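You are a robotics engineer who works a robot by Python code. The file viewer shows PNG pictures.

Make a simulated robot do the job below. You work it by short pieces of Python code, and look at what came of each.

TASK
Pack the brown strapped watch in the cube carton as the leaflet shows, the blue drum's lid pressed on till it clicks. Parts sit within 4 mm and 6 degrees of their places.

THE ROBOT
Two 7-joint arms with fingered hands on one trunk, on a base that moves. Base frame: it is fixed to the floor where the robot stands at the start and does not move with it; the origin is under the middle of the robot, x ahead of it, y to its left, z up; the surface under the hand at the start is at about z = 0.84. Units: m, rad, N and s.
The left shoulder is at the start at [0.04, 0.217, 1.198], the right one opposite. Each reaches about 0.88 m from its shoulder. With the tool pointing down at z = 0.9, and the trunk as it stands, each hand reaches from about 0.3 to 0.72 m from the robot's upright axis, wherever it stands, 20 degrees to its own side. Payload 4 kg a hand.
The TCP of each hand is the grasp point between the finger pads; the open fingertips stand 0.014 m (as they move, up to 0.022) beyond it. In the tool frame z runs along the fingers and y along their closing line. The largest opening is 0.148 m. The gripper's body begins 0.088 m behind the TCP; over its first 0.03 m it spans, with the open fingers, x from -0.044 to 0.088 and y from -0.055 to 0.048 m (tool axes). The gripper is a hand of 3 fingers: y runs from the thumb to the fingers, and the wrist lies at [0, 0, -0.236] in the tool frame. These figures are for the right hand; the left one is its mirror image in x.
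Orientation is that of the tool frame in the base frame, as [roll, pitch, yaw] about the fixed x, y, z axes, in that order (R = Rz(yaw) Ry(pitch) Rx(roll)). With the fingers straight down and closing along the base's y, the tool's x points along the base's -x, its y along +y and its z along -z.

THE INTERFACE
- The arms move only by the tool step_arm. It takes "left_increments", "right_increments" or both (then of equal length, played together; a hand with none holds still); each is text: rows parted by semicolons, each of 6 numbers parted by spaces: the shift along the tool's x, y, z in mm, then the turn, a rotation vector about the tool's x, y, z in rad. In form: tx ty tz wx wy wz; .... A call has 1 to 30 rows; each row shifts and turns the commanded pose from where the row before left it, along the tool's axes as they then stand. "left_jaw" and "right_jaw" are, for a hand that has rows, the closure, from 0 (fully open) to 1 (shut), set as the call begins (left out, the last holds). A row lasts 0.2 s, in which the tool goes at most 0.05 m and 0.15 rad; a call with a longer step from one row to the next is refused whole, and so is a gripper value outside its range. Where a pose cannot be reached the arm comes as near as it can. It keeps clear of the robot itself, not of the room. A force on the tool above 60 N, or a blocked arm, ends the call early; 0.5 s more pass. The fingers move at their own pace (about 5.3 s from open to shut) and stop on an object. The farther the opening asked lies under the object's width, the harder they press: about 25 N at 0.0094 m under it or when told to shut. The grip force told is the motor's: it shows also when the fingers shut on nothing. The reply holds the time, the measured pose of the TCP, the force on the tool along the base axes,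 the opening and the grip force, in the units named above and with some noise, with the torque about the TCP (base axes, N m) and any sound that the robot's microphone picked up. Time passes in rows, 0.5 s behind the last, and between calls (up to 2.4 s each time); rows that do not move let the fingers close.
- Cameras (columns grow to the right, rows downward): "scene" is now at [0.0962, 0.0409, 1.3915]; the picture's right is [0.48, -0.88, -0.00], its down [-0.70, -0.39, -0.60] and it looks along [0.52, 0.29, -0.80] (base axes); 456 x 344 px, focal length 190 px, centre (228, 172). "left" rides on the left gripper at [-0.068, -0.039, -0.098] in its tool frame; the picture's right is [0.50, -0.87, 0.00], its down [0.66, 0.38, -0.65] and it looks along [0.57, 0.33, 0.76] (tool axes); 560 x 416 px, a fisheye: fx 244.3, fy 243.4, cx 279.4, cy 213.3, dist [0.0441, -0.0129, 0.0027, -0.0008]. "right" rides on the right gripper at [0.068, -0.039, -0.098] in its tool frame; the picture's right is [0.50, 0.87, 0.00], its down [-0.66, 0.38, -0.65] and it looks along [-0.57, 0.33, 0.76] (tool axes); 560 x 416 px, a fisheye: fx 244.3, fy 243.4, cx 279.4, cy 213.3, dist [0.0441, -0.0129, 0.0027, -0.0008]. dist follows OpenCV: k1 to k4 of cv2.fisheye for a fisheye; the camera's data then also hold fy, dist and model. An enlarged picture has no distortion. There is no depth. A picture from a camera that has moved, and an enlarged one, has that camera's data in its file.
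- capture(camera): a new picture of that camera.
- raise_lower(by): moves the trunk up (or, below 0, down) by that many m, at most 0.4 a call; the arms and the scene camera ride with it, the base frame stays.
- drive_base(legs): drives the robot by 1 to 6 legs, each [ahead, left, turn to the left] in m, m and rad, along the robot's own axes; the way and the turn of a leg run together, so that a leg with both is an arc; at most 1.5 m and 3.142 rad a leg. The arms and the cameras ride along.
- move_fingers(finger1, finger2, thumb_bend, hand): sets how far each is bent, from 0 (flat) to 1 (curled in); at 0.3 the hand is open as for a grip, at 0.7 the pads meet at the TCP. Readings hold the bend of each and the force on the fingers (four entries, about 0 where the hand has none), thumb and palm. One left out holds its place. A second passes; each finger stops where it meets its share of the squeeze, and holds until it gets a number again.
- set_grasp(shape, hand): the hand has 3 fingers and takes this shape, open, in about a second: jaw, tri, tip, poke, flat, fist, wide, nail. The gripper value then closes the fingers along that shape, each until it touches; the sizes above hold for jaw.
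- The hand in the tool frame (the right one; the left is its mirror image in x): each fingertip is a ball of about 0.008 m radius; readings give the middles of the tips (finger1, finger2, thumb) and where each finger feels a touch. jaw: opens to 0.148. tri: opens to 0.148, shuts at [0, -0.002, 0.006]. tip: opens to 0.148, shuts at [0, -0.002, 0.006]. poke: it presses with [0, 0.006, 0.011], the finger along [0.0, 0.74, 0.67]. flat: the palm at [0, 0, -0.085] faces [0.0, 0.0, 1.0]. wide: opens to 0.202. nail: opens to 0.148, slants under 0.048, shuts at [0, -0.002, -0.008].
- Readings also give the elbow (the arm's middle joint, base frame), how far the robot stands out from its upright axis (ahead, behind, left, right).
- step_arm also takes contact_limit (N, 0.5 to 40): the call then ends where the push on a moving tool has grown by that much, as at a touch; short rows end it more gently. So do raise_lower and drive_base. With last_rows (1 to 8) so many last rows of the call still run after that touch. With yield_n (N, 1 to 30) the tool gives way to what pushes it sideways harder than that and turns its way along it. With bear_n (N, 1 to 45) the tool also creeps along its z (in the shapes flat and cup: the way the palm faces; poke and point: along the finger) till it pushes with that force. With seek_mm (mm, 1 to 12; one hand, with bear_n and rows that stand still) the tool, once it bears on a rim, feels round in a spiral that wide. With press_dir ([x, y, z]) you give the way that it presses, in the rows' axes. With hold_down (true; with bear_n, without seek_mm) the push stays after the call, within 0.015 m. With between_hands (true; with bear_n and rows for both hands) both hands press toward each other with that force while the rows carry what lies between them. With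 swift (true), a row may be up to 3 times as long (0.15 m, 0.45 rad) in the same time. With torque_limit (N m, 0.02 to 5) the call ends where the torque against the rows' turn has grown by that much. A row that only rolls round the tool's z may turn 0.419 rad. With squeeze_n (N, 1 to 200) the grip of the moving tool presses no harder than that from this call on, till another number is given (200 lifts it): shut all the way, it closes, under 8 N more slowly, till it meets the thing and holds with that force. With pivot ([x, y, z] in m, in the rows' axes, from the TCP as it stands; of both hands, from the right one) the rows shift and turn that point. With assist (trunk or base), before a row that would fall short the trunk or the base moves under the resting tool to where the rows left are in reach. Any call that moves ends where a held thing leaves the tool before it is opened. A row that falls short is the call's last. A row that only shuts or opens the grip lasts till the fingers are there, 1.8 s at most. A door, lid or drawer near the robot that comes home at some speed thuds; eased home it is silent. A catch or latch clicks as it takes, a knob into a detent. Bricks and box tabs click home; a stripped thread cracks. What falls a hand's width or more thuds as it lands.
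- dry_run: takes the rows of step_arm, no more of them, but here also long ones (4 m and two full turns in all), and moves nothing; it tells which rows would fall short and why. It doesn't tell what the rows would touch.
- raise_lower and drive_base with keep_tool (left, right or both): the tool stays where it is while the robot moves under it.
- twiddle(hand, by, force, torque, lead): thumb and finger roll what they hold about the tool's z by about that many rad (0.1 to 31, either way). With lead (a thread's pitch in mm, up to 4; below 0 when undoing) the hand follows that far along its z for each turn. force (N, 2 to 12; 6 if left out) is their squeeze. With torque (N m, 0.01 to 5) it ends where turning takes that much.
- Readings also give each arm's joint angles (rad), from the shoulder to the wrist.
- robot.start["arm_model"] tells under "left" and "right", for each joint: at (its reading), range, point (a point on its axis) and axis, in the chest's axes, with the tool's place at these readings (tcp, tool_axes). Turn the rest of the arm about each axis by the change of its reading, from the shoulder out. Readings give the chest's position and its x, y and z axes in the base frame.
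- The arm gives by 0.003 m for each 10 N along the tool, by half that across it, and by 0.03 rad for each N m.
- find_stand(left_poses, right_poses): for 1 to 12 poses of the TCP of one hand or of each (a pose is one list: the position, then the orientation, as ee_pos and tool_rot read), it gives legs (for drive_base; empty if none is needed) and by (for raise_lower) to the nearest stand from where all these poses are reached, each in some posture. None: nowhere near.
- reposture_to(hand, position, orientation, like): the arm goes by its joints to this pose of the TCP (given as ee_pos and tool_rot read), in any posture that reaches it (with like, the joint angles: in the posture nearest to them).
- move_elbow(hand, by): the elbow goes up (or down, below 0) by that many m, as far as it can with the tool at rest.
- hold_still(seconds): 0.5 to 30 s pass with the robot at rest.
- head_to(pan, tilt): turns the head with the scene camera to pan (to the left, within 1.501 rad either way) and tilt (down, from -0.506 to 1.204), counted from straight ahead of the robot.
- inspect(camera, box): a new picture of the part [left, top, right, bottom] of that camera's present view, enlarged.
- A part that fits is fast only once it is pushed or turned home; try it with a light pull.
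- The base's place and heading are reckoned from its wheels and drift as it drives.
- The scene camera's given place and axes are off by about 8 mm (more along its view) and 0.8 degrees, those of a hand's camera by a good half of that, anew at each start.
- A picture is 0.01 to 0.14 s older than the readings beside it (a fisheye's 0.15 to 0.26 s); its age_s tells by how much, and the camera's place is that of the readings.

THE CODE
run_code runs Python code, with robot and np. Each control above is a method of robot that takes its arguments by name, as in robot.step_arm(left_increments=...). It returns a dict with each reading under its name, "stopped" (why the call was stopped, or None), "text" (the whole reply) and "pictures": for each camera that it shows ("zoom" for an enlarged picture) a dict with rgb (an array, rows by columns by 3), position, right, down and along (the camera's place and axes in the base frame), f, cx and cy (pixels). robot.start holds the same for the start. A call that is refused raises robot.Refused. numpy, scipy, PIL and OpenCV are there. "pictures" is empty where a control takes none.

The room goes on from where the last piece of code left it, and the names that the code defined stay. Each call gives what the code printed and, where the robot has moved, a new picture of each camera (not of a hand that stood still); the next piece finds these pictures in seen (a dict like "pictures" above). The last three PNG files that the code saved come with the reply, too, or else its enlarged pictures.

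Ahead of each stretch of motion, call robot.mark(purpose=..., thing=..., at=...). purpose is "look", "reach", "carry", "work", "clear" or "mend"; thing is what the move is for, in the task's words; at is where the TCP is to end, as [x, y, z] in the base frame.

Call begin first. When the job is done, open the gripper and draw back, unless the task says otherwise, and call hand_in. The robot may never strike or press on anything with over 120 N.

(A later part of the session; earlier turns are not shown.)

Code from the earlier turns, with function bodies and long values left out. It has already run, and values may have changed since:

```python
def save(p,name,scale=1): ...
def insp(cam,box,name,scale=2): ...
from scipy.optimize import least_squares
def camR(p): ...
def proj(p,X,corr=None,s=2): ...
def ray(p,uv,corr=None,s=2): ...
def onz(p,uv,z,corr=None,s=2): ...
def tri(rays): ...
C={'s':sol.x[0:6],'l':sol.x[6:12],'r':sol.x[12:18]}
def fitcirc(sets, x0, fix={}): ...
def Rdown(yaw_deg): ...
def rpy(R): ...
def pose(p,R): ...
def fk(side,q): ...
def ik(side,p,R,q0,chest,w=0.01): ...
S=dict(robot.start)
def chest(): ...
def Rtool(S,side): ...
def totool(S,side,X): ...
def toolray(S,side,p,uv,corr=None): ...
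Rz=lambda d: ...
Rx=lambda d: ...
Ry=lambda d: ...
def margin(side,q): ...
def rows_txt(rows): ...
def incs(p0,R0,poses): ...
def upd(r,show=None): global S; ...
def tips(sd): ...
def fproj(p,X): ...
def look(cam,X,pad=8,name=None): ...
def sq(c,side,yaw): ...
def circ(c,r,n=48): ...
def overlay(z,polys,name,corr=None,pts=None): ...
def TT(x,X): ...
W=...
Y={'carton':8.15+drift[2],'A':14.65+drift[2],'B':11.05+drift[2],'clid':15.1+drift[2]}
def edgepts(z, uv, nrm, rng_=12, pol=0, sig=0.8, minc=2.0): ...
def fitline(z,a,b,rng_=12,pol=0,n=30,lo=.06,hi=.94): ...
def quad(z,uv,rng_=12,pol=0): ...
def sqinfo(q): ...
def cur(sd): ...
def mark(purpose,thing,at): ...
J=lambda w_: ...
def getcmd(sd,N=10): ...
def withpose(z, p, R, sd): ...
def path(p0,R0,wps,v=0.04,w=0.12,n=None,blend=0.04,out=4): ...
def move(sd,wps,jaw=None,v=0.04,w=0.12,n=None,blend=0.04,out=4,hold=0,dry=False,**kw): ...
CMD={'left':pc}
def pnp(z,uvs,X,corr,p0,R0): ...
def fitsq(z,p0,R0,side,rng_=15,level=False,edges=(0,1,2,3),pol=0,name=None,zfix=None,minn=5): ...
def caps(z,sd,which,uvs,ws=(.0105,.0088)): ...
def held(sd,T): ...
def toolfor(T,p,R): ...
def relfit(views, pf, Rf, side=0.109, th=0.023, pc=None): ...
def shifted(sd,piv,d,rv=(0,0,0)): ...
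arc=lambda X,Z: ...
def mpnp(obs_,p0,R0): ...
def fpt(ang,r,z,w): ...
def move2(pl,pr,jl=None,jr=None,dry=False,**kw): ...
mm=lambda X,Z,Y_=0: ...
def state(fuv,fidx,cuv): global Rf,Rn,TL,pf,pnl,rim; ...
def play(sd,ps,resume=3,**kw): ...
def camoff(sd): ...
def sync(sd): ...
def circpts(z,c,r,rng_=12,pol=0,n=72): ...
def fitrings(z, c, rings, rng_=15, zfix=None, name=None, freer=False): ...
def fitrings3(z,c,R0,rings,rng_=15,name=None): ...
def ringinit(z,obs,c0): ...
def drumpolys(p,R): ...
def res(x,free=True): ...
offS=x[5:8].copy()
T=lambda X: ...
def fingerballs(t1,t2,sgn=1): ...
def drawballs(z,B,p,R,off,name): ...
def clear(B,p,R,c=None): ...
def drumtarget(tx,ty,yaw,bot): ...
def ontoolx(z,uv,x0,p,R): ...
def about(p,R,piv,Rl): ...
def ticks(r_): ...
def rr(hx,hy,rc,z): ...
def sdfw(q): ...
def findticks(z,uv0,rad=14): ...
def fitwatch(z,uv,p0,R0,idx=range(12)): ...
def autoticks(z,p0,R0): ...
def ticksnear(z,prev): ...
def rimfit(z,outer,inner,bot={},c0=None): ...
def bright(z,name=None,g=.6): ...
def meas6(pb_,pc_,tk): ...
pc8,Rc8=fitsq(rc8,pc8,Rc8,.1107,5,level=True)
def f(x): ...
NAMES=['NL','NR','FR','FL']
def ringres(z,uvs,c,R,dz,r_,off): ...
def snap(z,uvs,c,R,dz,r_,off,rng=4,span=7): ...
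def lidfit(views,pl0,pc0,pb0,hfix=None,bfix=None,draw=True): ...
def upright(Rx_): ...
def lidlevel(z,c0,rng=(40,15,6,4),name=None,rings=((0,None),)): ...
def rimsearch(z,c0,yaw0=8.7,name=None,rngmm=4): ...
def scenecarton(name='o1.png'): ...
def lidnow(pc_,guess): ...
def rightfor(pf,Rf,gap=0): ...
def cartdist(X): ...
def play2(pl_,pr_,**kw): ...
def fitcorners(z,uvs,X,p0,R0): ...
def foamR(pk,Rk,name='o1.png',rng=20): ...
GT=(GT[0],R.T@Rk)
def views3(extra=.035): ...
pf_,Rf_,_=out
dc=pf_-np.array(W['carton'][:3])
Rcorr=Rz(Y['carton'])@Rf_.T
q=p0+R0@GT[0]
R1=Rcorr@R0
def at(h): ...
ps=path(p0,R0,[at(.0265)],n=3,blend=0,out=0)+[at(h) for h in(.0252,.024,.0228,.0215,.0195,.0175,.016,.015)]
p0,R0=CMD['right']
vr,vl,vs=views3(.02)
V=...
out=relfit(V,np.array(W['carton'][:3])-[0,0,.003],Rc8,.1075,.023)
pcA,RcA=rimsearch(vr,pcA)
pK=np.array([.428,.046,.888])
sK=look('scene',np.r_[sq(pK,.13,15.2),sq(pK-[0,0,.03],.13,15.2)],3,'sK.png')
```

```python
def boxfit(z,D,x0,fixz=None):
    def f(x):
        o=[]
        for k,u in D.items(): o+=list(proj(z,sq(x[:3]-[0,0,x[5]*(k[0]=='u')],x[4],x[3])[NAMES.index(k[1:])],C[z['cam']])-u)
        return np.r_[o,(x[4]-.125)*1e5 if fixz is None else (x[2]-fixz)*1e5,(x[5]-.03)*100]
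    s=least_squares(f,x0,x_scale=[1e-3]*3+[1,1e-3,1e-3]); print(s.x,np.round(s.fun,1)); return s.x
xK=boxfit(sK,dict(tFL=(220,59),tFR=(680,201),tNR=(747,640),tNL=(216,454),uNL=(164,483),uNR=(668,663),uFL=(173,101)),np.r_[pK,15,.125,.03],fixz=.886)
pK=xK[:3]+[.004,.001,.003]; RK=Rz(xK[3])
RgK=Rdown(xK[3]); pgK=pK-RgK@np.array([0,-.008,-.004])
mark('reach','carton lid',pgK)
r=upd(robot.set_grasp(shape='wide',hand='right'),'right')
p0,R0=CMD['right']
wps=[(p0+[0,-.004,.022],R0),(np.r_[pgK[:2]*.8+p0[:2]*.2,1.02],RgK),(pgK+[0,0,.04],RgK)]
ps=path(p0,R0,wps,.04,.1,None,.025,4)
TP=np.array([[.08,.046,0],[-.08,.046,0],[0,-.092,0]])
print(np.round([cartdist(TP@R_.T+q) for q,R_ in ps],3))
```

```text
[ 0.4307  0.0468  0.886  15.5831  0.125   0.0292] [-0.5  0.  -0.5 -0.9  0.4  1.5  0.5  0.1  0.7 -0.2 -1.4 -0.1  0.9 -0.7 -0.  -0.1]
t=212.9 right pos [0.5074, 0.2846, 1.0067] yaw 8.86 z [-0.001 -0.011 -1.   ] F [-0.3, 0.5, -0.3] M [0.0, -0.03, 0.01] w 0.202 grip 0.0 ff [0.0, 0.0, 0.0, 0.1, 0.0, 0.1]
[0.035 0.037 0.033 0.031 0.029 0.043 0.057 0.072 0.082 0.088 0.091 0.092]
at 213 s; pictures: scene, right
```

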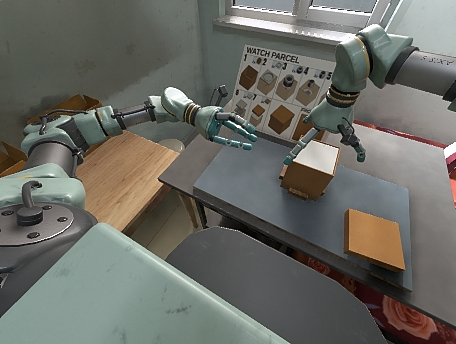

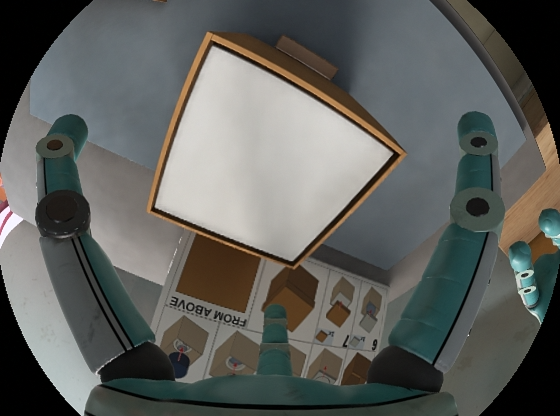

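```python
r=play('right',ps+[ps[-1]]*2,right_jaw=.16); sync('right'); print(S['right_fingertips'])
rK=look('right',np.r_[sq(pK,.13,15.5),sq(pK-[0,0,.03],.13,15.5)],6,'rK.png')
pK2,RK2=fitsq(rK,pK,RK,.125,25,level=True,name='o1.png')
```

```text
left_mean force : [0.53, -0.33, 0.46]
right_mean force : [-0.48, -0.21, 0.32]
right joints allow a turn about the tool's z of : [1.396, -5.236]
t=216.2 right pos [0.4305, 0.0562, 0.9241] yaw 15.68 z [-0.     0.004 -1.   ] F [0.0, 0.5, 0.5] M [0.01, 0.01, -0.01] w 0.17 grip 0.0 ff [0.0, 0.0, 0.0, 0.0, 0.1, 0.0]
   meas-target [-0.0021  0.0007 -0.0009]
[[0.0799, 0.0458, -0.0014], [-0.0799, 0.046, -0.0004], [0.0004, -0.0935, -0.0006]]
sq [0.4308 0.0468 0.8884] rpy [ 0.    0.   15.28] rms 0.24 [(0, 40), (1, 40), (2, 40), (3, 40)]
at 216 s; pictures: scene, right, rK.png, o1.png
```

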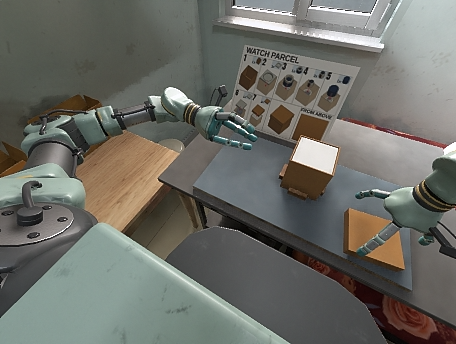

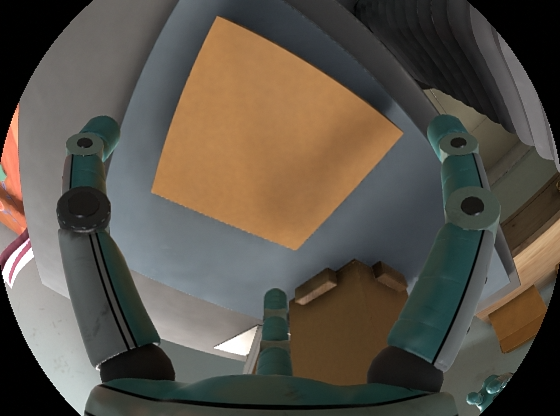

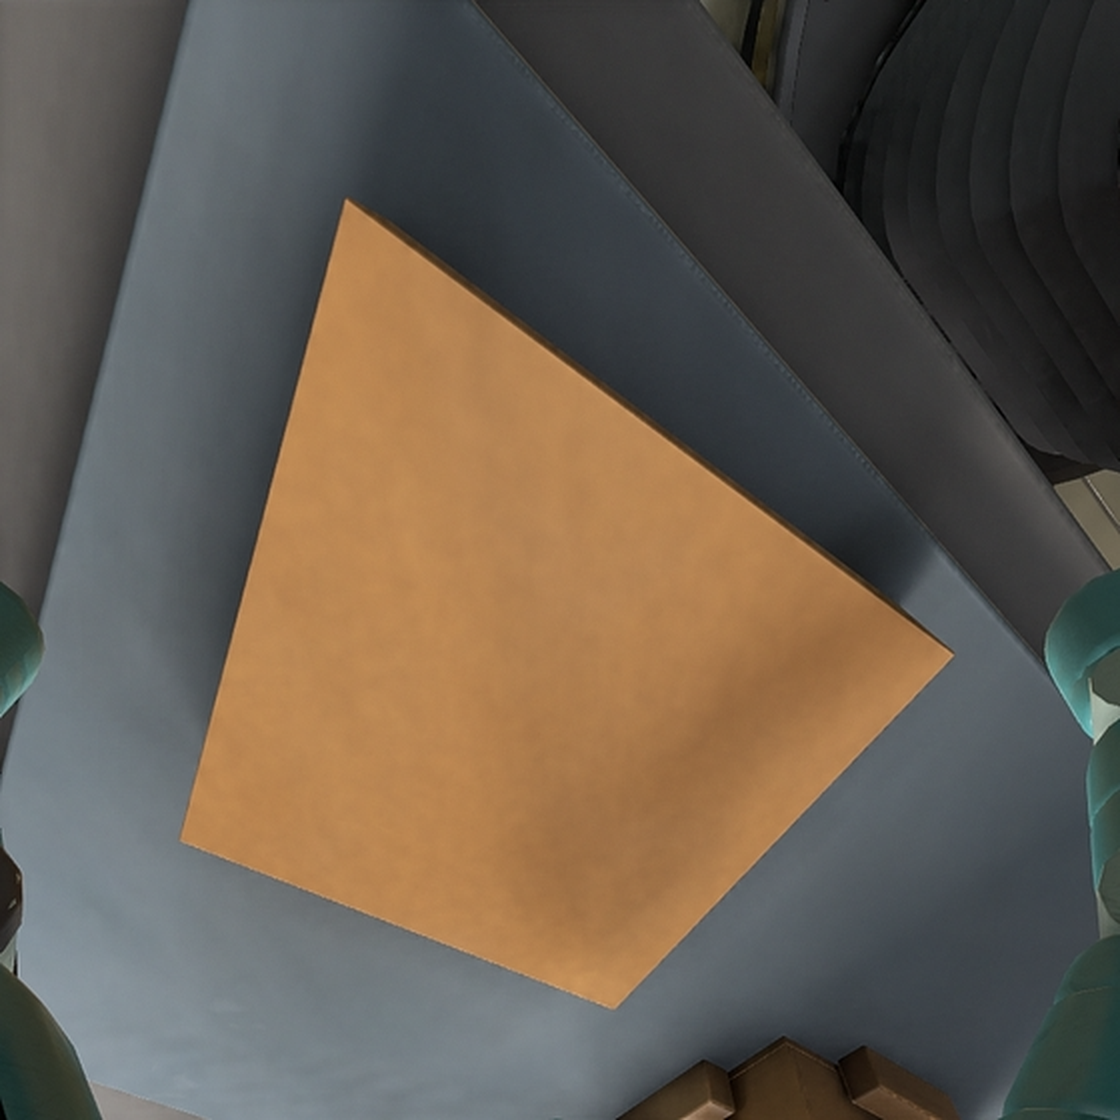

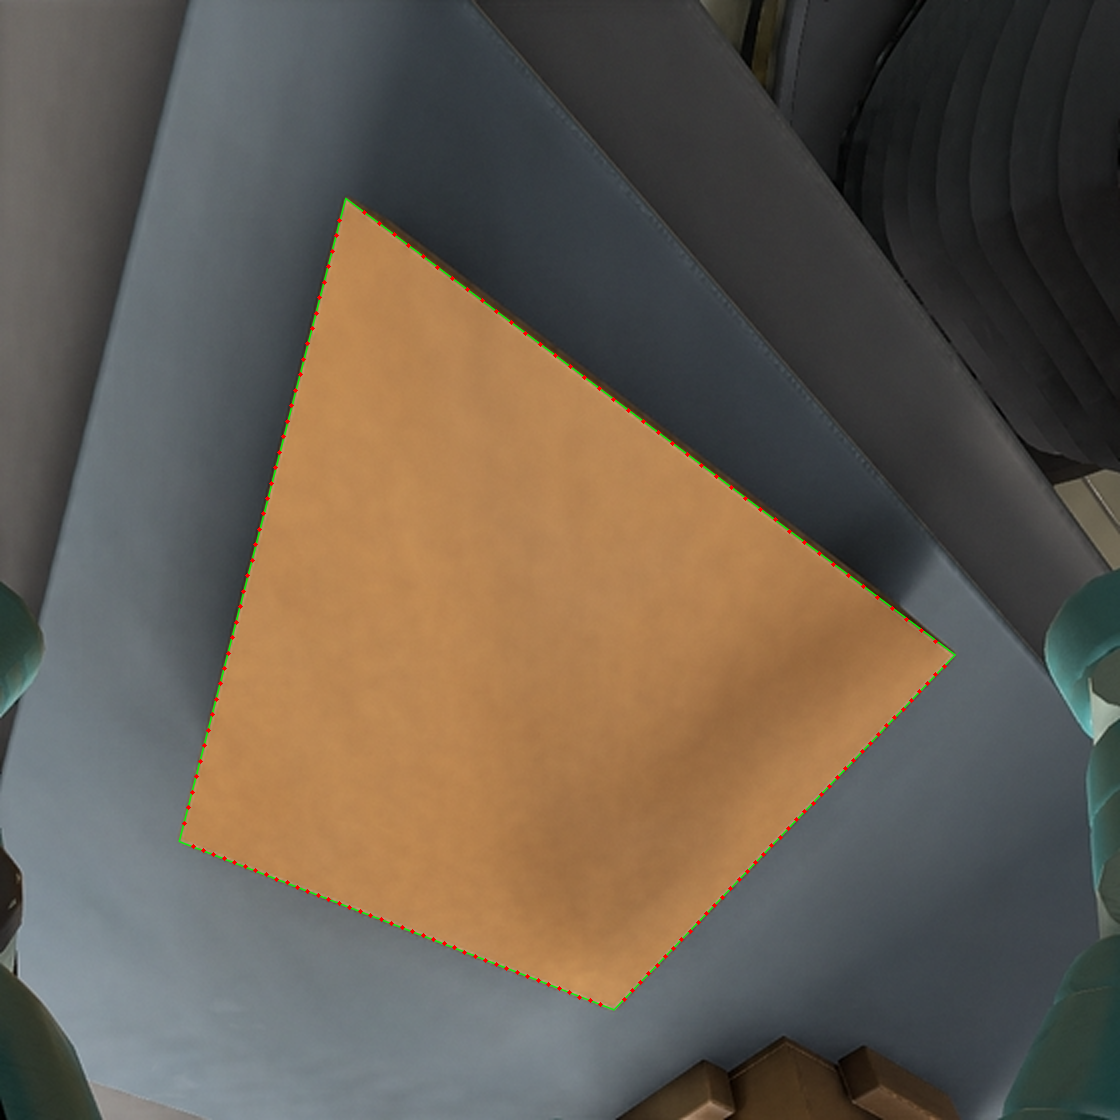

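```python
RgK=Rdown(15.3); pgK=pK2-RgK@np.array([0,-.009,-.008]); e=(CMD['right'][0]-cur('right')[0])*.7
r=move('right',[(pgK+e,RgK)],jaw=.2,v=.016,out=3)
r=play('right',[CMD['right']]*3,resume=0,right_jaw=0.4,squeeze_n=8); sync('right'); print(S['right_fingertips'])
rK=look('right',np.r_[sq(pK,.13,15.5),sq(pK-[0,0,.03],.13,15.5)],6)
pK3,RK3=fitsq(rK,pK2,RK2,.125,15,name='o1.png'); p,R=cur('right'); KT=(R.T@(pK3-p),R.T@RK3); print(KT[0])
```

```text
right joints allow a turn about the tool's z of : [1.396, -5.411]
t=217.9 right pos [0.4286, 0.0555, 0.8808] yaw 15.10 z [-0.002  0.001 -1.   ] F [-0.3, -0.4, 0.1] M [-0.02, -0.02, -0.01] w 0.1622 grip 0.0 ff [0.0, 0.0, 0.1, 0.1, 0.0, 0.1]
   rows 6 meas-target [-0.001   0.0003 -0.0003]
left_mean force : [-0.13, 0.04, 0.1]
right_mean force : [-0.06, 0.3, 0.32]
right_touch : [[0.0635, 0.0369, -0.0021], [-0.0634, 0.0366, -0.0029], [-0.0003, -0.0736, -0.0046]]
right joints allow a turn about the tool's z of : [1.396, -5.411]
t=219.5 right pos [0.4283, 0.0558, 0.8811] yaw 15.16 z [-0.003  0.003 -1.   ] F [-0.5, 0.6, 0.7] M [0.02, -0.02, 0.01] w 0.1428 grip 8.1 ff [8.1, 8.0, 0.0, 0.0, 3.0, 0.1]
   meas-target [-0.0013  0.0006 -0.    ]
[[0.0689, 0.0372, 0.006], [-0.0689, 0.0372, 0.0059], [-0.0001, -0.0807, 0.005]]
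sq [0.4313 0.0444 0.8881] rpy [-0.    0.07 15.4 ] rms 0.23 [(0, 37), (1, 37), (2, 38), (3, 37)]
[-0.0007 -0.012  -0.0067]
at 220 s; pictures: scene, right, o1.png
```

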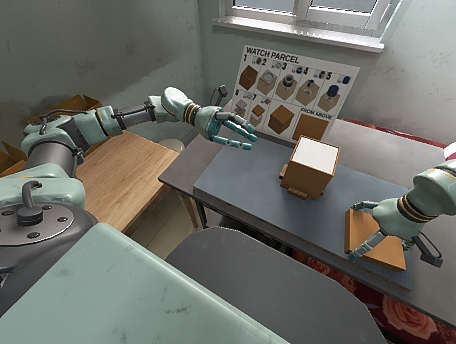

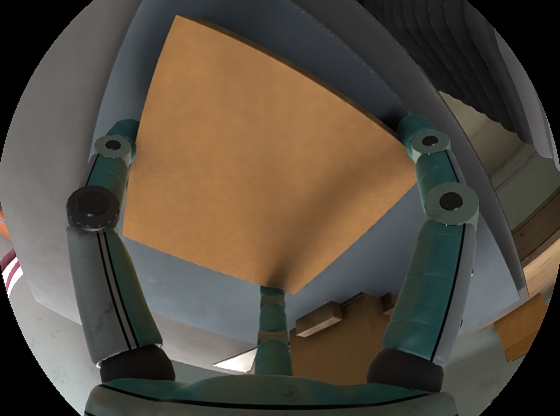

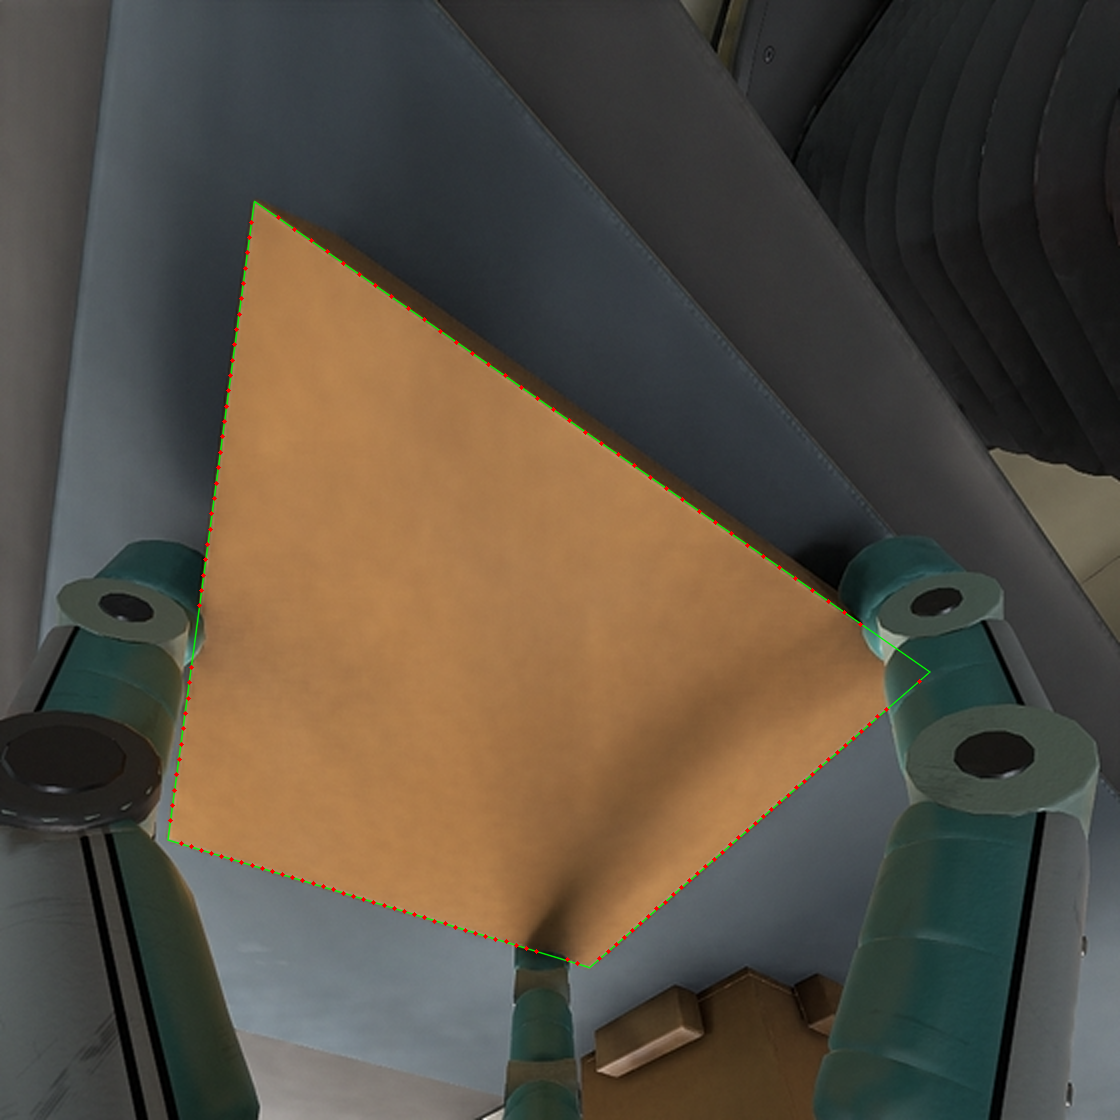

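```python
pp,Rp=toolfor(KT,pcA+[0,0,.036],Rz(8.65)); p0,R0=CMD['right']
ps=[(p0+[0,0,.007],R0)]+path(p0+[0,0,.007],R0,[(p0+[0,0,.06],R0),(np.r_[p0[:2]*.82+pp[:2]*.18,pp[2]+.02],Rp),(pp+[-.01,-.03,.016],Rp),(pp,Rp)],.035,.1,None,.02,4)
KC=np.concatenate([np.linspace(a,b,8) for a,b in zip(sq([0,0,-.03],.125,0),np.roll(sq([0,0,-.03],.125,0),1,0))])
d=[cartdist(KC@(R_@KT[1]).T+q+R_@KT[0]) for q,R_ in ps]; print(np.round(d,3)); assert min(d)>.005
mark('carry','carton lid',pp-[0,0,.033])
r=play('right',ps+[ps[-1]]*2,resume=0); sync('right')
def views3(extra=.04):
    X=np.r_[sq(pcA+[0,0,extra],.13,8.7),sq(pcA-[0,0,.035],.13,8.7)]
    return look('right',X,6,'v1.png'),look('left',X,5,'v2.png'),look('scene',X+offS,2,'v3.png')
vr,vl,vs=views3()
```

```text
[0.09  0.09  0.09  0.083 0.073 0.064 0.05  0.028 0.024 0.023 0.022 0.017 0.01  0.007 0.007]
left_mean force : [0.16, -0.04, -0.19]
right_mean force : [-0.08, 0.23, -0.31]
right_touch : [[0.0634, 0.0379, -0.0014], [-0.0632, 0.0382, -0.0011], [-0.0004, -0.0746, -0.0023]]
right joints allow a turn about the tool's z of : [0.873, -5.061]
t=223.6 right pos [0.5075, 0.2877, 1.0213] yaw 8.57 z [-0.     0.001 -1.   ] F [0.1, 0.8, -0.1] M [0.0, 0.03, 0.03] w 0.1422 grip 7.3 ff [9.1, 9.0, 0.1, 0.0, 2.4, 0.1]
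   meas-target [ 0.0003  0.0003 -0.0017]
at 224 s; pictures: scene, right, v1.png, v2.png, v3.png
```

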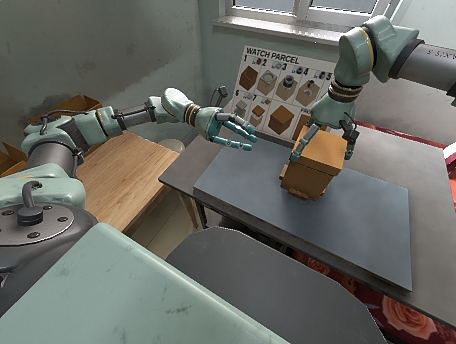

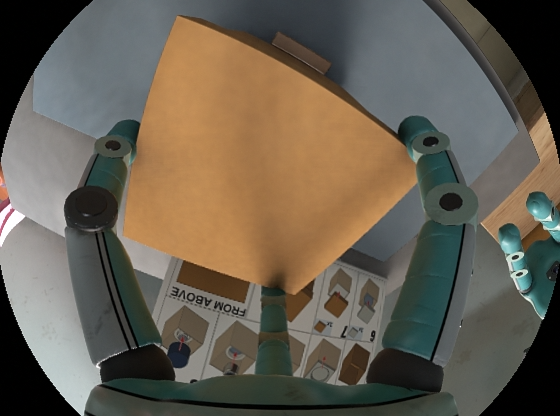

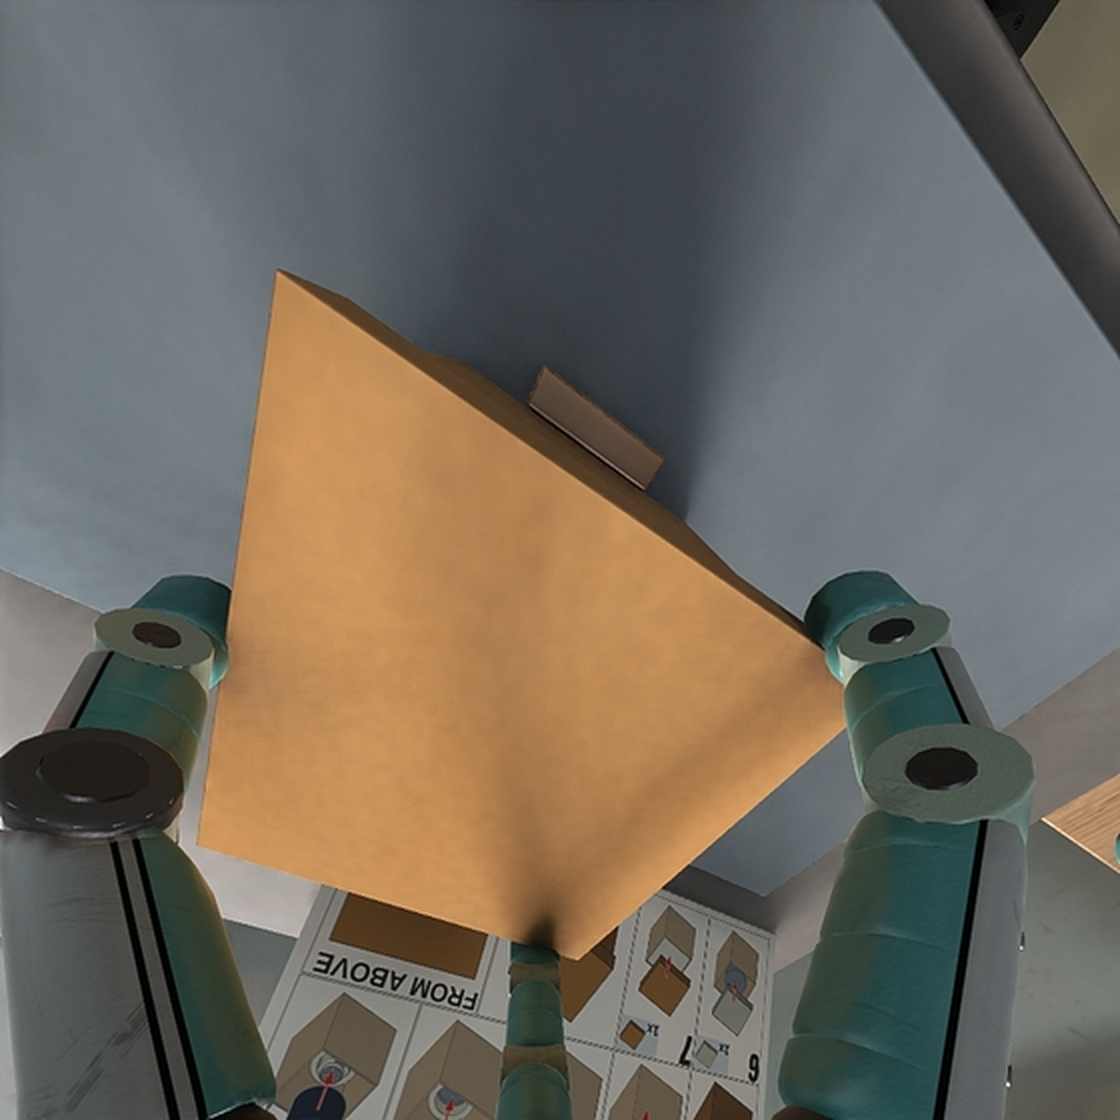

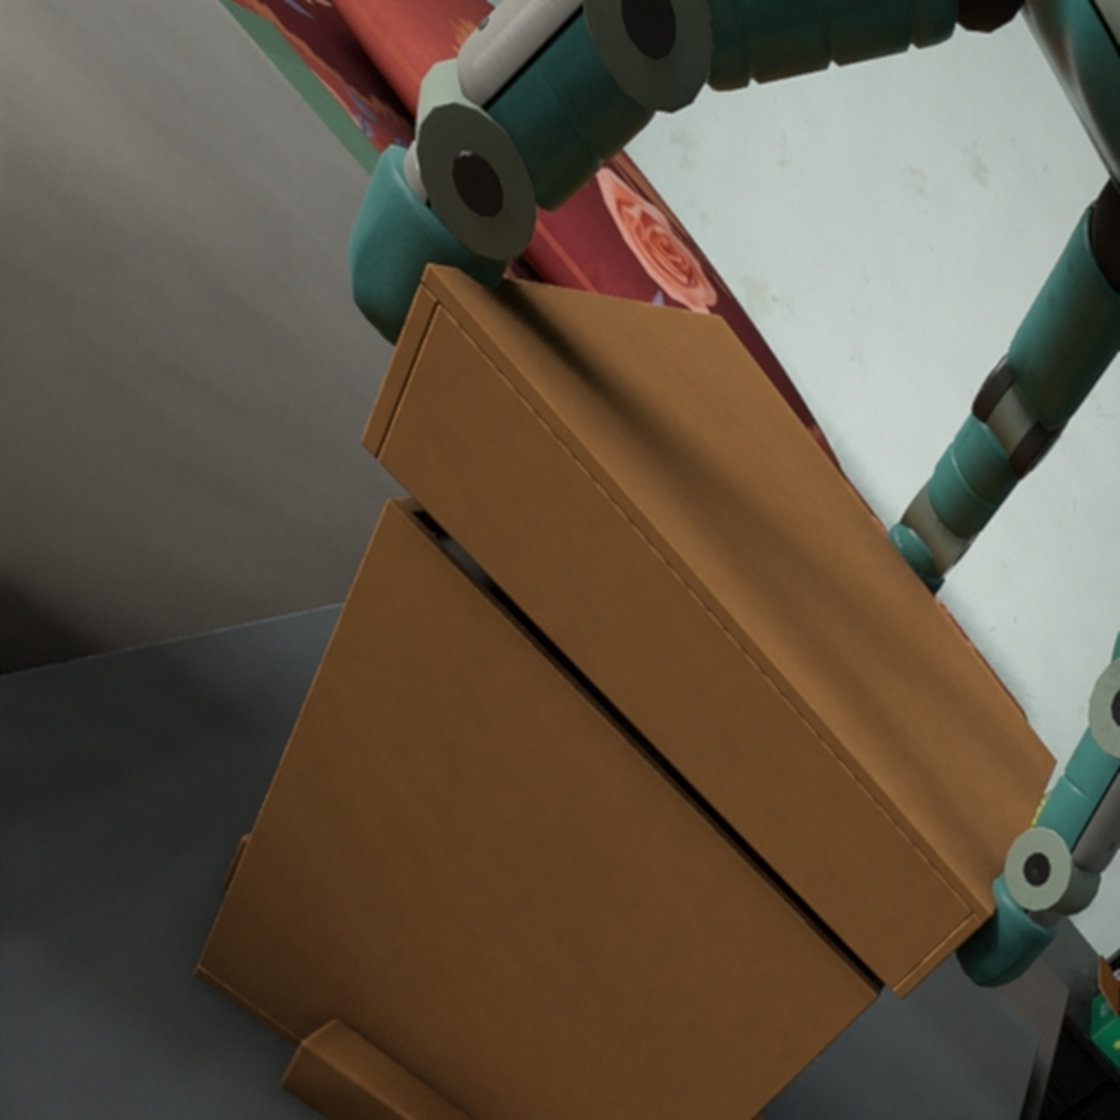

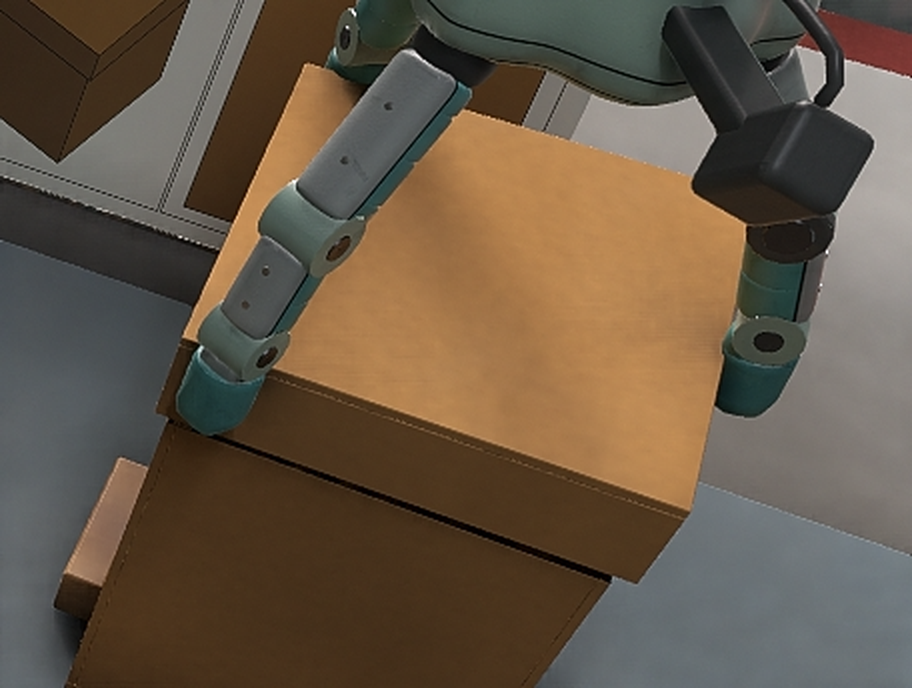

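```python
V=[(vr,dict(tNR=(277,268),uNR=(349,299),tFR=(197,845),tFL=(577,960),bNR=(465,361),bNL=(683,521))),
(vl,dict(tFL=(428,263),uFL=(360,441),tFR=(722,316),tNR=(1057,762),tNL=(995,912),uNL=(902,999),oFL=(387,501),oNL=(879,993),bFL=(195,972))),
(vs,dict(tFL=(304,63),tNL=(183,337),uNL=(155,412),tNR=(691,511),uNR=(638,584),oNL=(167,423),oNR=(610,582)))]
cW=np.array(W['carton'][:3]); out=relfit(V,cW+[0,0,.036],Rc8,.125,.0295); print('bottom',(out[0]-out[1][:,2]*out[2][7]-cW)@Rc8*1000,Y['carton'])
o2=relfit(V[1:],cW+[0,0,.036],Rc8,.125,.0295); print('bottom',(o2[0]-o2[1][:,2]*o2[2][7]-cW)@Rc8*1000)
```

```text
thing-carton [0.0005 0.     0.0357] sd [0.0002 0.0003 0.0003] rpy [0.1  0.09 8.81] size [0.125  0.0296 0.111 ] rms 0.83 max 2.5
bottom [ 0.4654 -0.0038  6.152 ] 8.6
thing-carton [ 0.0005 -0.      0.0357] sd [0.0002 0.0003 0.0003] rpy [0.11 0.15 8.77] size [0.125  0.0295 0.111 ] rms 0.87 max 2.6
bottom [ 0.4036 -0.0607  6.1668]
at 224 s; pictures: none, as the robot has not moved
```

```python
p0,R0=CMD['right']; q=p0+R0@KT[0]; R1=Rz(-.18)@R0
def at(d): return (q+mm(-.45,-d,0)-R1@KT[0],R1)
ps=[at(d) for d in(1.8,3.5,4.8,6,7.2,8.6,11,15,19.5,24,27.5,30,31.5,32.5,33.3)]
r=play('right',ps+[ps[-1]]*2,resume=0,contact_limit=2.5); sync('right')
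vr,vl,vs=views3(.012)
```

```text
left_mean force : [0.24, 0.31, 0.24]
right_mean force : [-0.31, -0.15, 0.34]
right_touch : [[0.063, 0.0389, -0.0033], [-0.0626, 0.0378, -0.0013], [0.0001, -0.0728, -0.0029]]
right joints allow a turn about the tool's z of : [0.873, -5.061]
t=227.2 right pos [0.5075, 0.286, 0.9902] yaw 8.17 z [-0.002 -0.001 -1.   ] F [0.2, -0.1, 0.4] M [0.03, 0.01, -0.05] w 0.1425 grip 8.2 ff [9.3, 9.5, 0.0, 0.1, 1.7, 0.0]
   meas-target [ 0.0007 -0.0014  0.0005]
at 227 s; pictures: scene, right, v1.png, v2.png, v3.png
```

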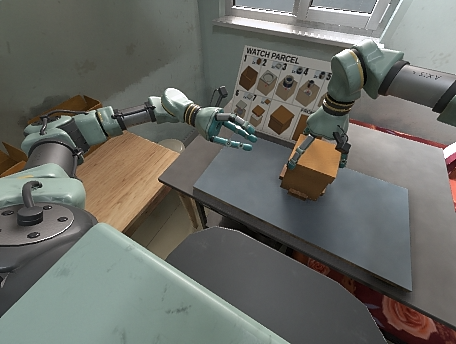

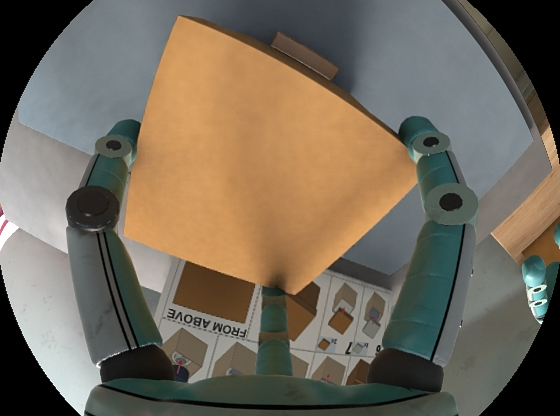

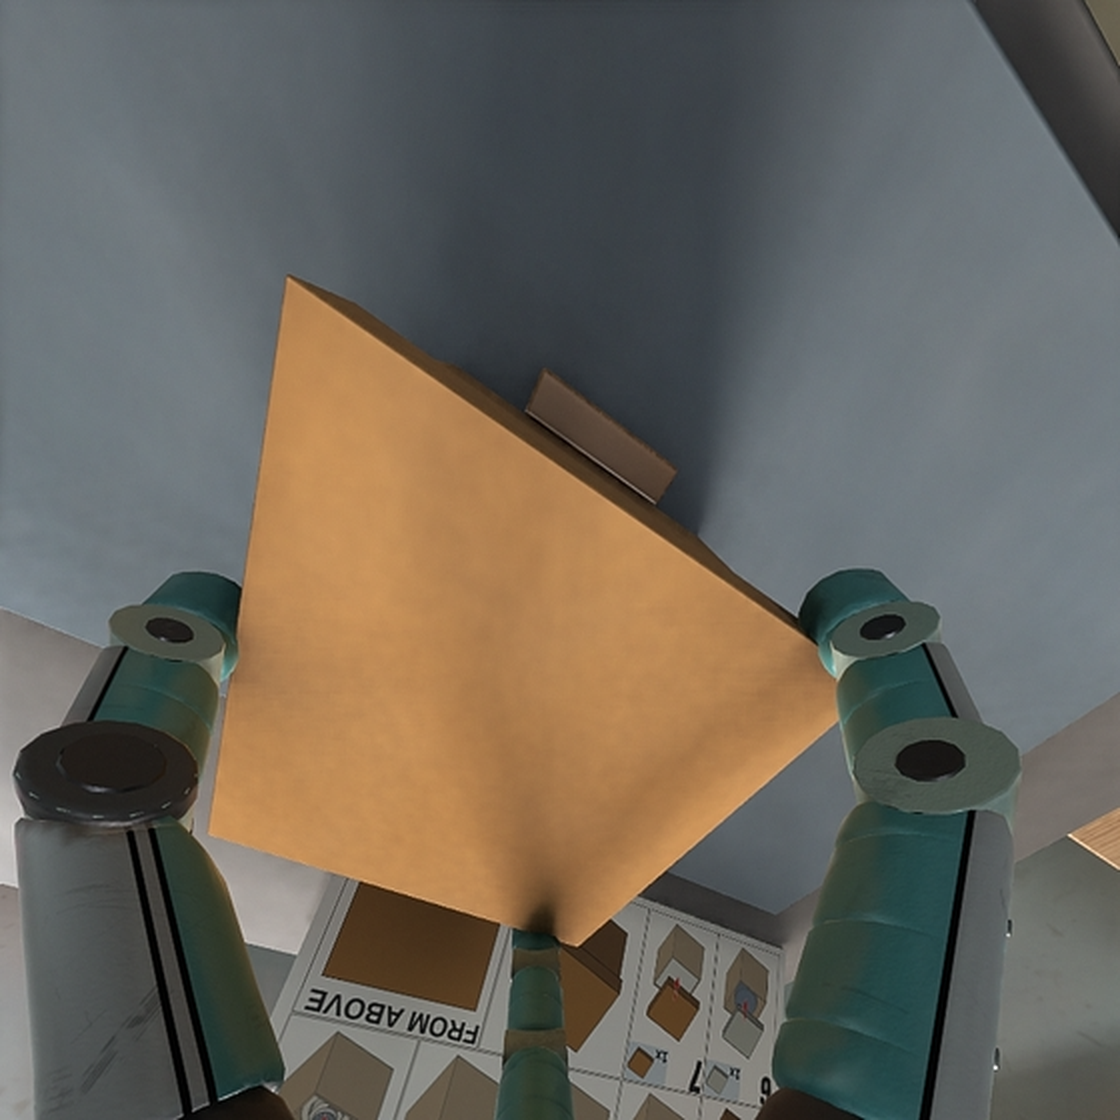

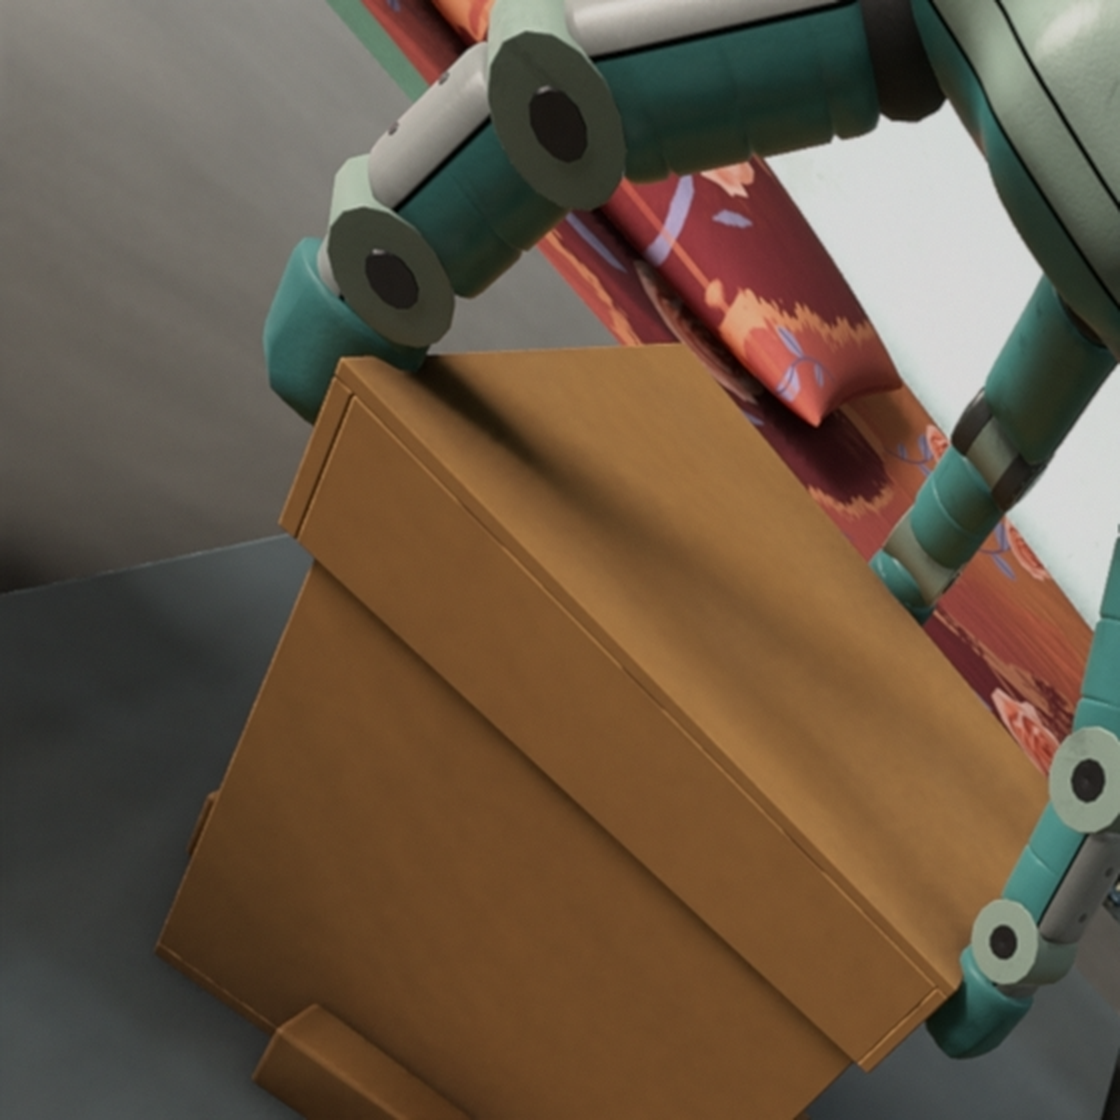

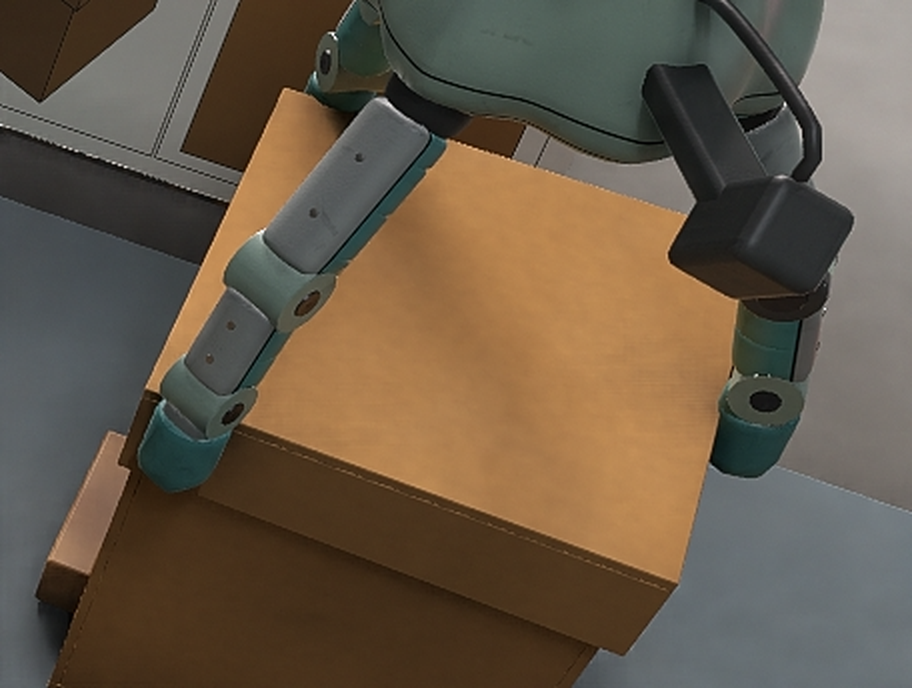

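```python
p0,R0=CMD['right']
print(p0,R0)
mark('clear','carton lid',list(p0+np.array([-0.04,-0.06,0.11])))
r=play('right',[CMD['right']]*4,resume=0,right_jaw=0.1)
print(r['text'] if isinstance(r,dict) else r)
```

```text
[0.5068 0.2874 0.9897] [[-0.9895 -0.1444 -0.0019]
 [-0.1444  0.9895  0.0018]
 [ 0.0016  0.0021 -1.    ]]
left_mean force : [-0.15, 0.19, 0.11]
right_mean force : [-0.23, 0.18, 0.03]
right joints allow a turn about the tool's z of : [0.873, -5.061]
t=229.4 right pos [0.5076, 0.2862, 0.99] yaw 8.17 z [-0.002 -0.001 -1.   ] F [0.1, -0.1, 0.2] M [-0.01, 0.03, -0.01] w 0.1814 grip 0.1 ff [0.0, 0.1, 0.0, 0.1, 0.1, 0.0]
   meas-target [ 0.0008 -0.0012  0.0003]
clock: 229.4
left_ee_pos: [0.3944, 0.4438, 1.0425]
left_tool_rot: [-1.717, 0.211, -2.993]
left_contact_force: [1.0, -0.9, -0.3]
left_mean force: [-0.15, 0.19, 0.11]
left_moment: [0.01, 0.05, -0.01]
left_width: 0.0387
left_grip_force: 0.0
left_shape: fingers
left_bend: [0.6, 0.6, 0.41]
left_finger forces: [0.0, 0.0, 0.0, 0.1, 0.0, 0.0]
left_fingertips: [[-0.0161, 0.0101, 0.0149], [0.0167, 0.0058, 0.0157], [-0.0002, -0.0407, 0.0045]]
left_joint angles: [0.909, 1.107, -1.054, 1.731, -0.749, 1.154, -2.059]
left_elbow: [0.0809, 0.754, 1.1005]
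right_ee_pos: [0.5076, 0.2862, 0.99]
right_tool_rot: [-3.141, -0.002, -2.999]
right_contact_force: [0.1, -0.1, 0.2]
right_mean force: [-0.23, 0.18, 0.03]
right_moment: [-0.01, 0.03, -0.01]
right_width: 0.1814
right_grip_force: 0.1
right_shape: wide
right_bend: [0.15, 0.16, 0.1]
right_finger forces: [0.0, 0.1, 0.0, 0.1, 0.1, 0.0]
right_fingertips: [[0.0855, 0.0507, -0.0057], [-0.0861, 0.049, -0.0046], [-0.0001, -0.0992, -0.0049]]
right_joint angles: [1.714, 0.133, -1.733, 1.302, -1.946, 1.77, 2.18]
right_elbow: [0.3975, 0.0232, 1.2475]
right joints allow a turn about the tool's z of: [0.873, -5.061]
trunk travel left (down, up): [-0.371, 0.134]
robot x, y, heading: [-0.0369, 0.1998, 0.149]
stands out: [0.647, 0.276, 0.608, 0.303]
chest position: [-0.0298, 0.2012, 1.2028]
chest axes: [[0.989, 0.1482, -0.0046], [-0.1482, 0.989, -0.0018], [0.0043, 0.0024, 1.0]]
head pan, tilt: [0.504, 0.925]
at 229 s; pictures: scene, right
```

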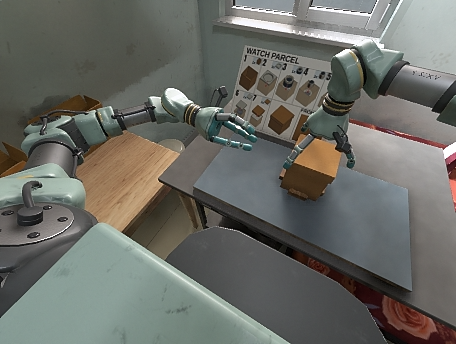

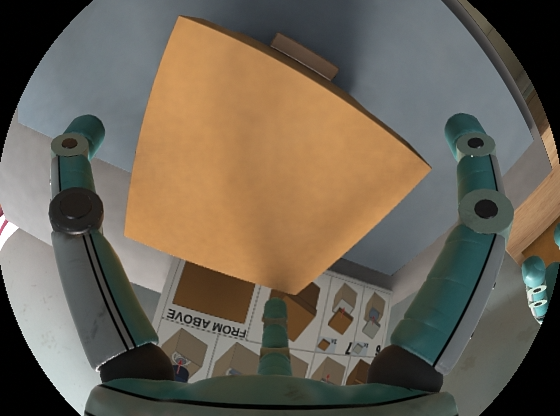

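```python
r=move('right',[(p0+np.array([0,0,0.05]),R0),(p0+np.array([-0.04,-0.06,0.11]),R0)])
import inspect as _i
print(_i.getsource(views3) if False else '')
V=views3(.012)
```

```text
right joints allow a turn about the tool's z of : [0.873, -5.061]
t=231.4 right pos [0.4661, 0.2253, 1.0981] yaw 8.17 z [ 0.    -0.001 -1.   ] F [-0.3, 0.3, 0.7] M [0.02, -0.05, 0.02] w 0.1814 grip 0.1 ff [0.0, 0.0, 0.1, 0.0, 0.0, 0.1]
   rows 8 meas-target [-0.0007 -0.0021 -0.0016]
at 231 s; pictures: scene, right, v1.png, v2.png, v3.png
```

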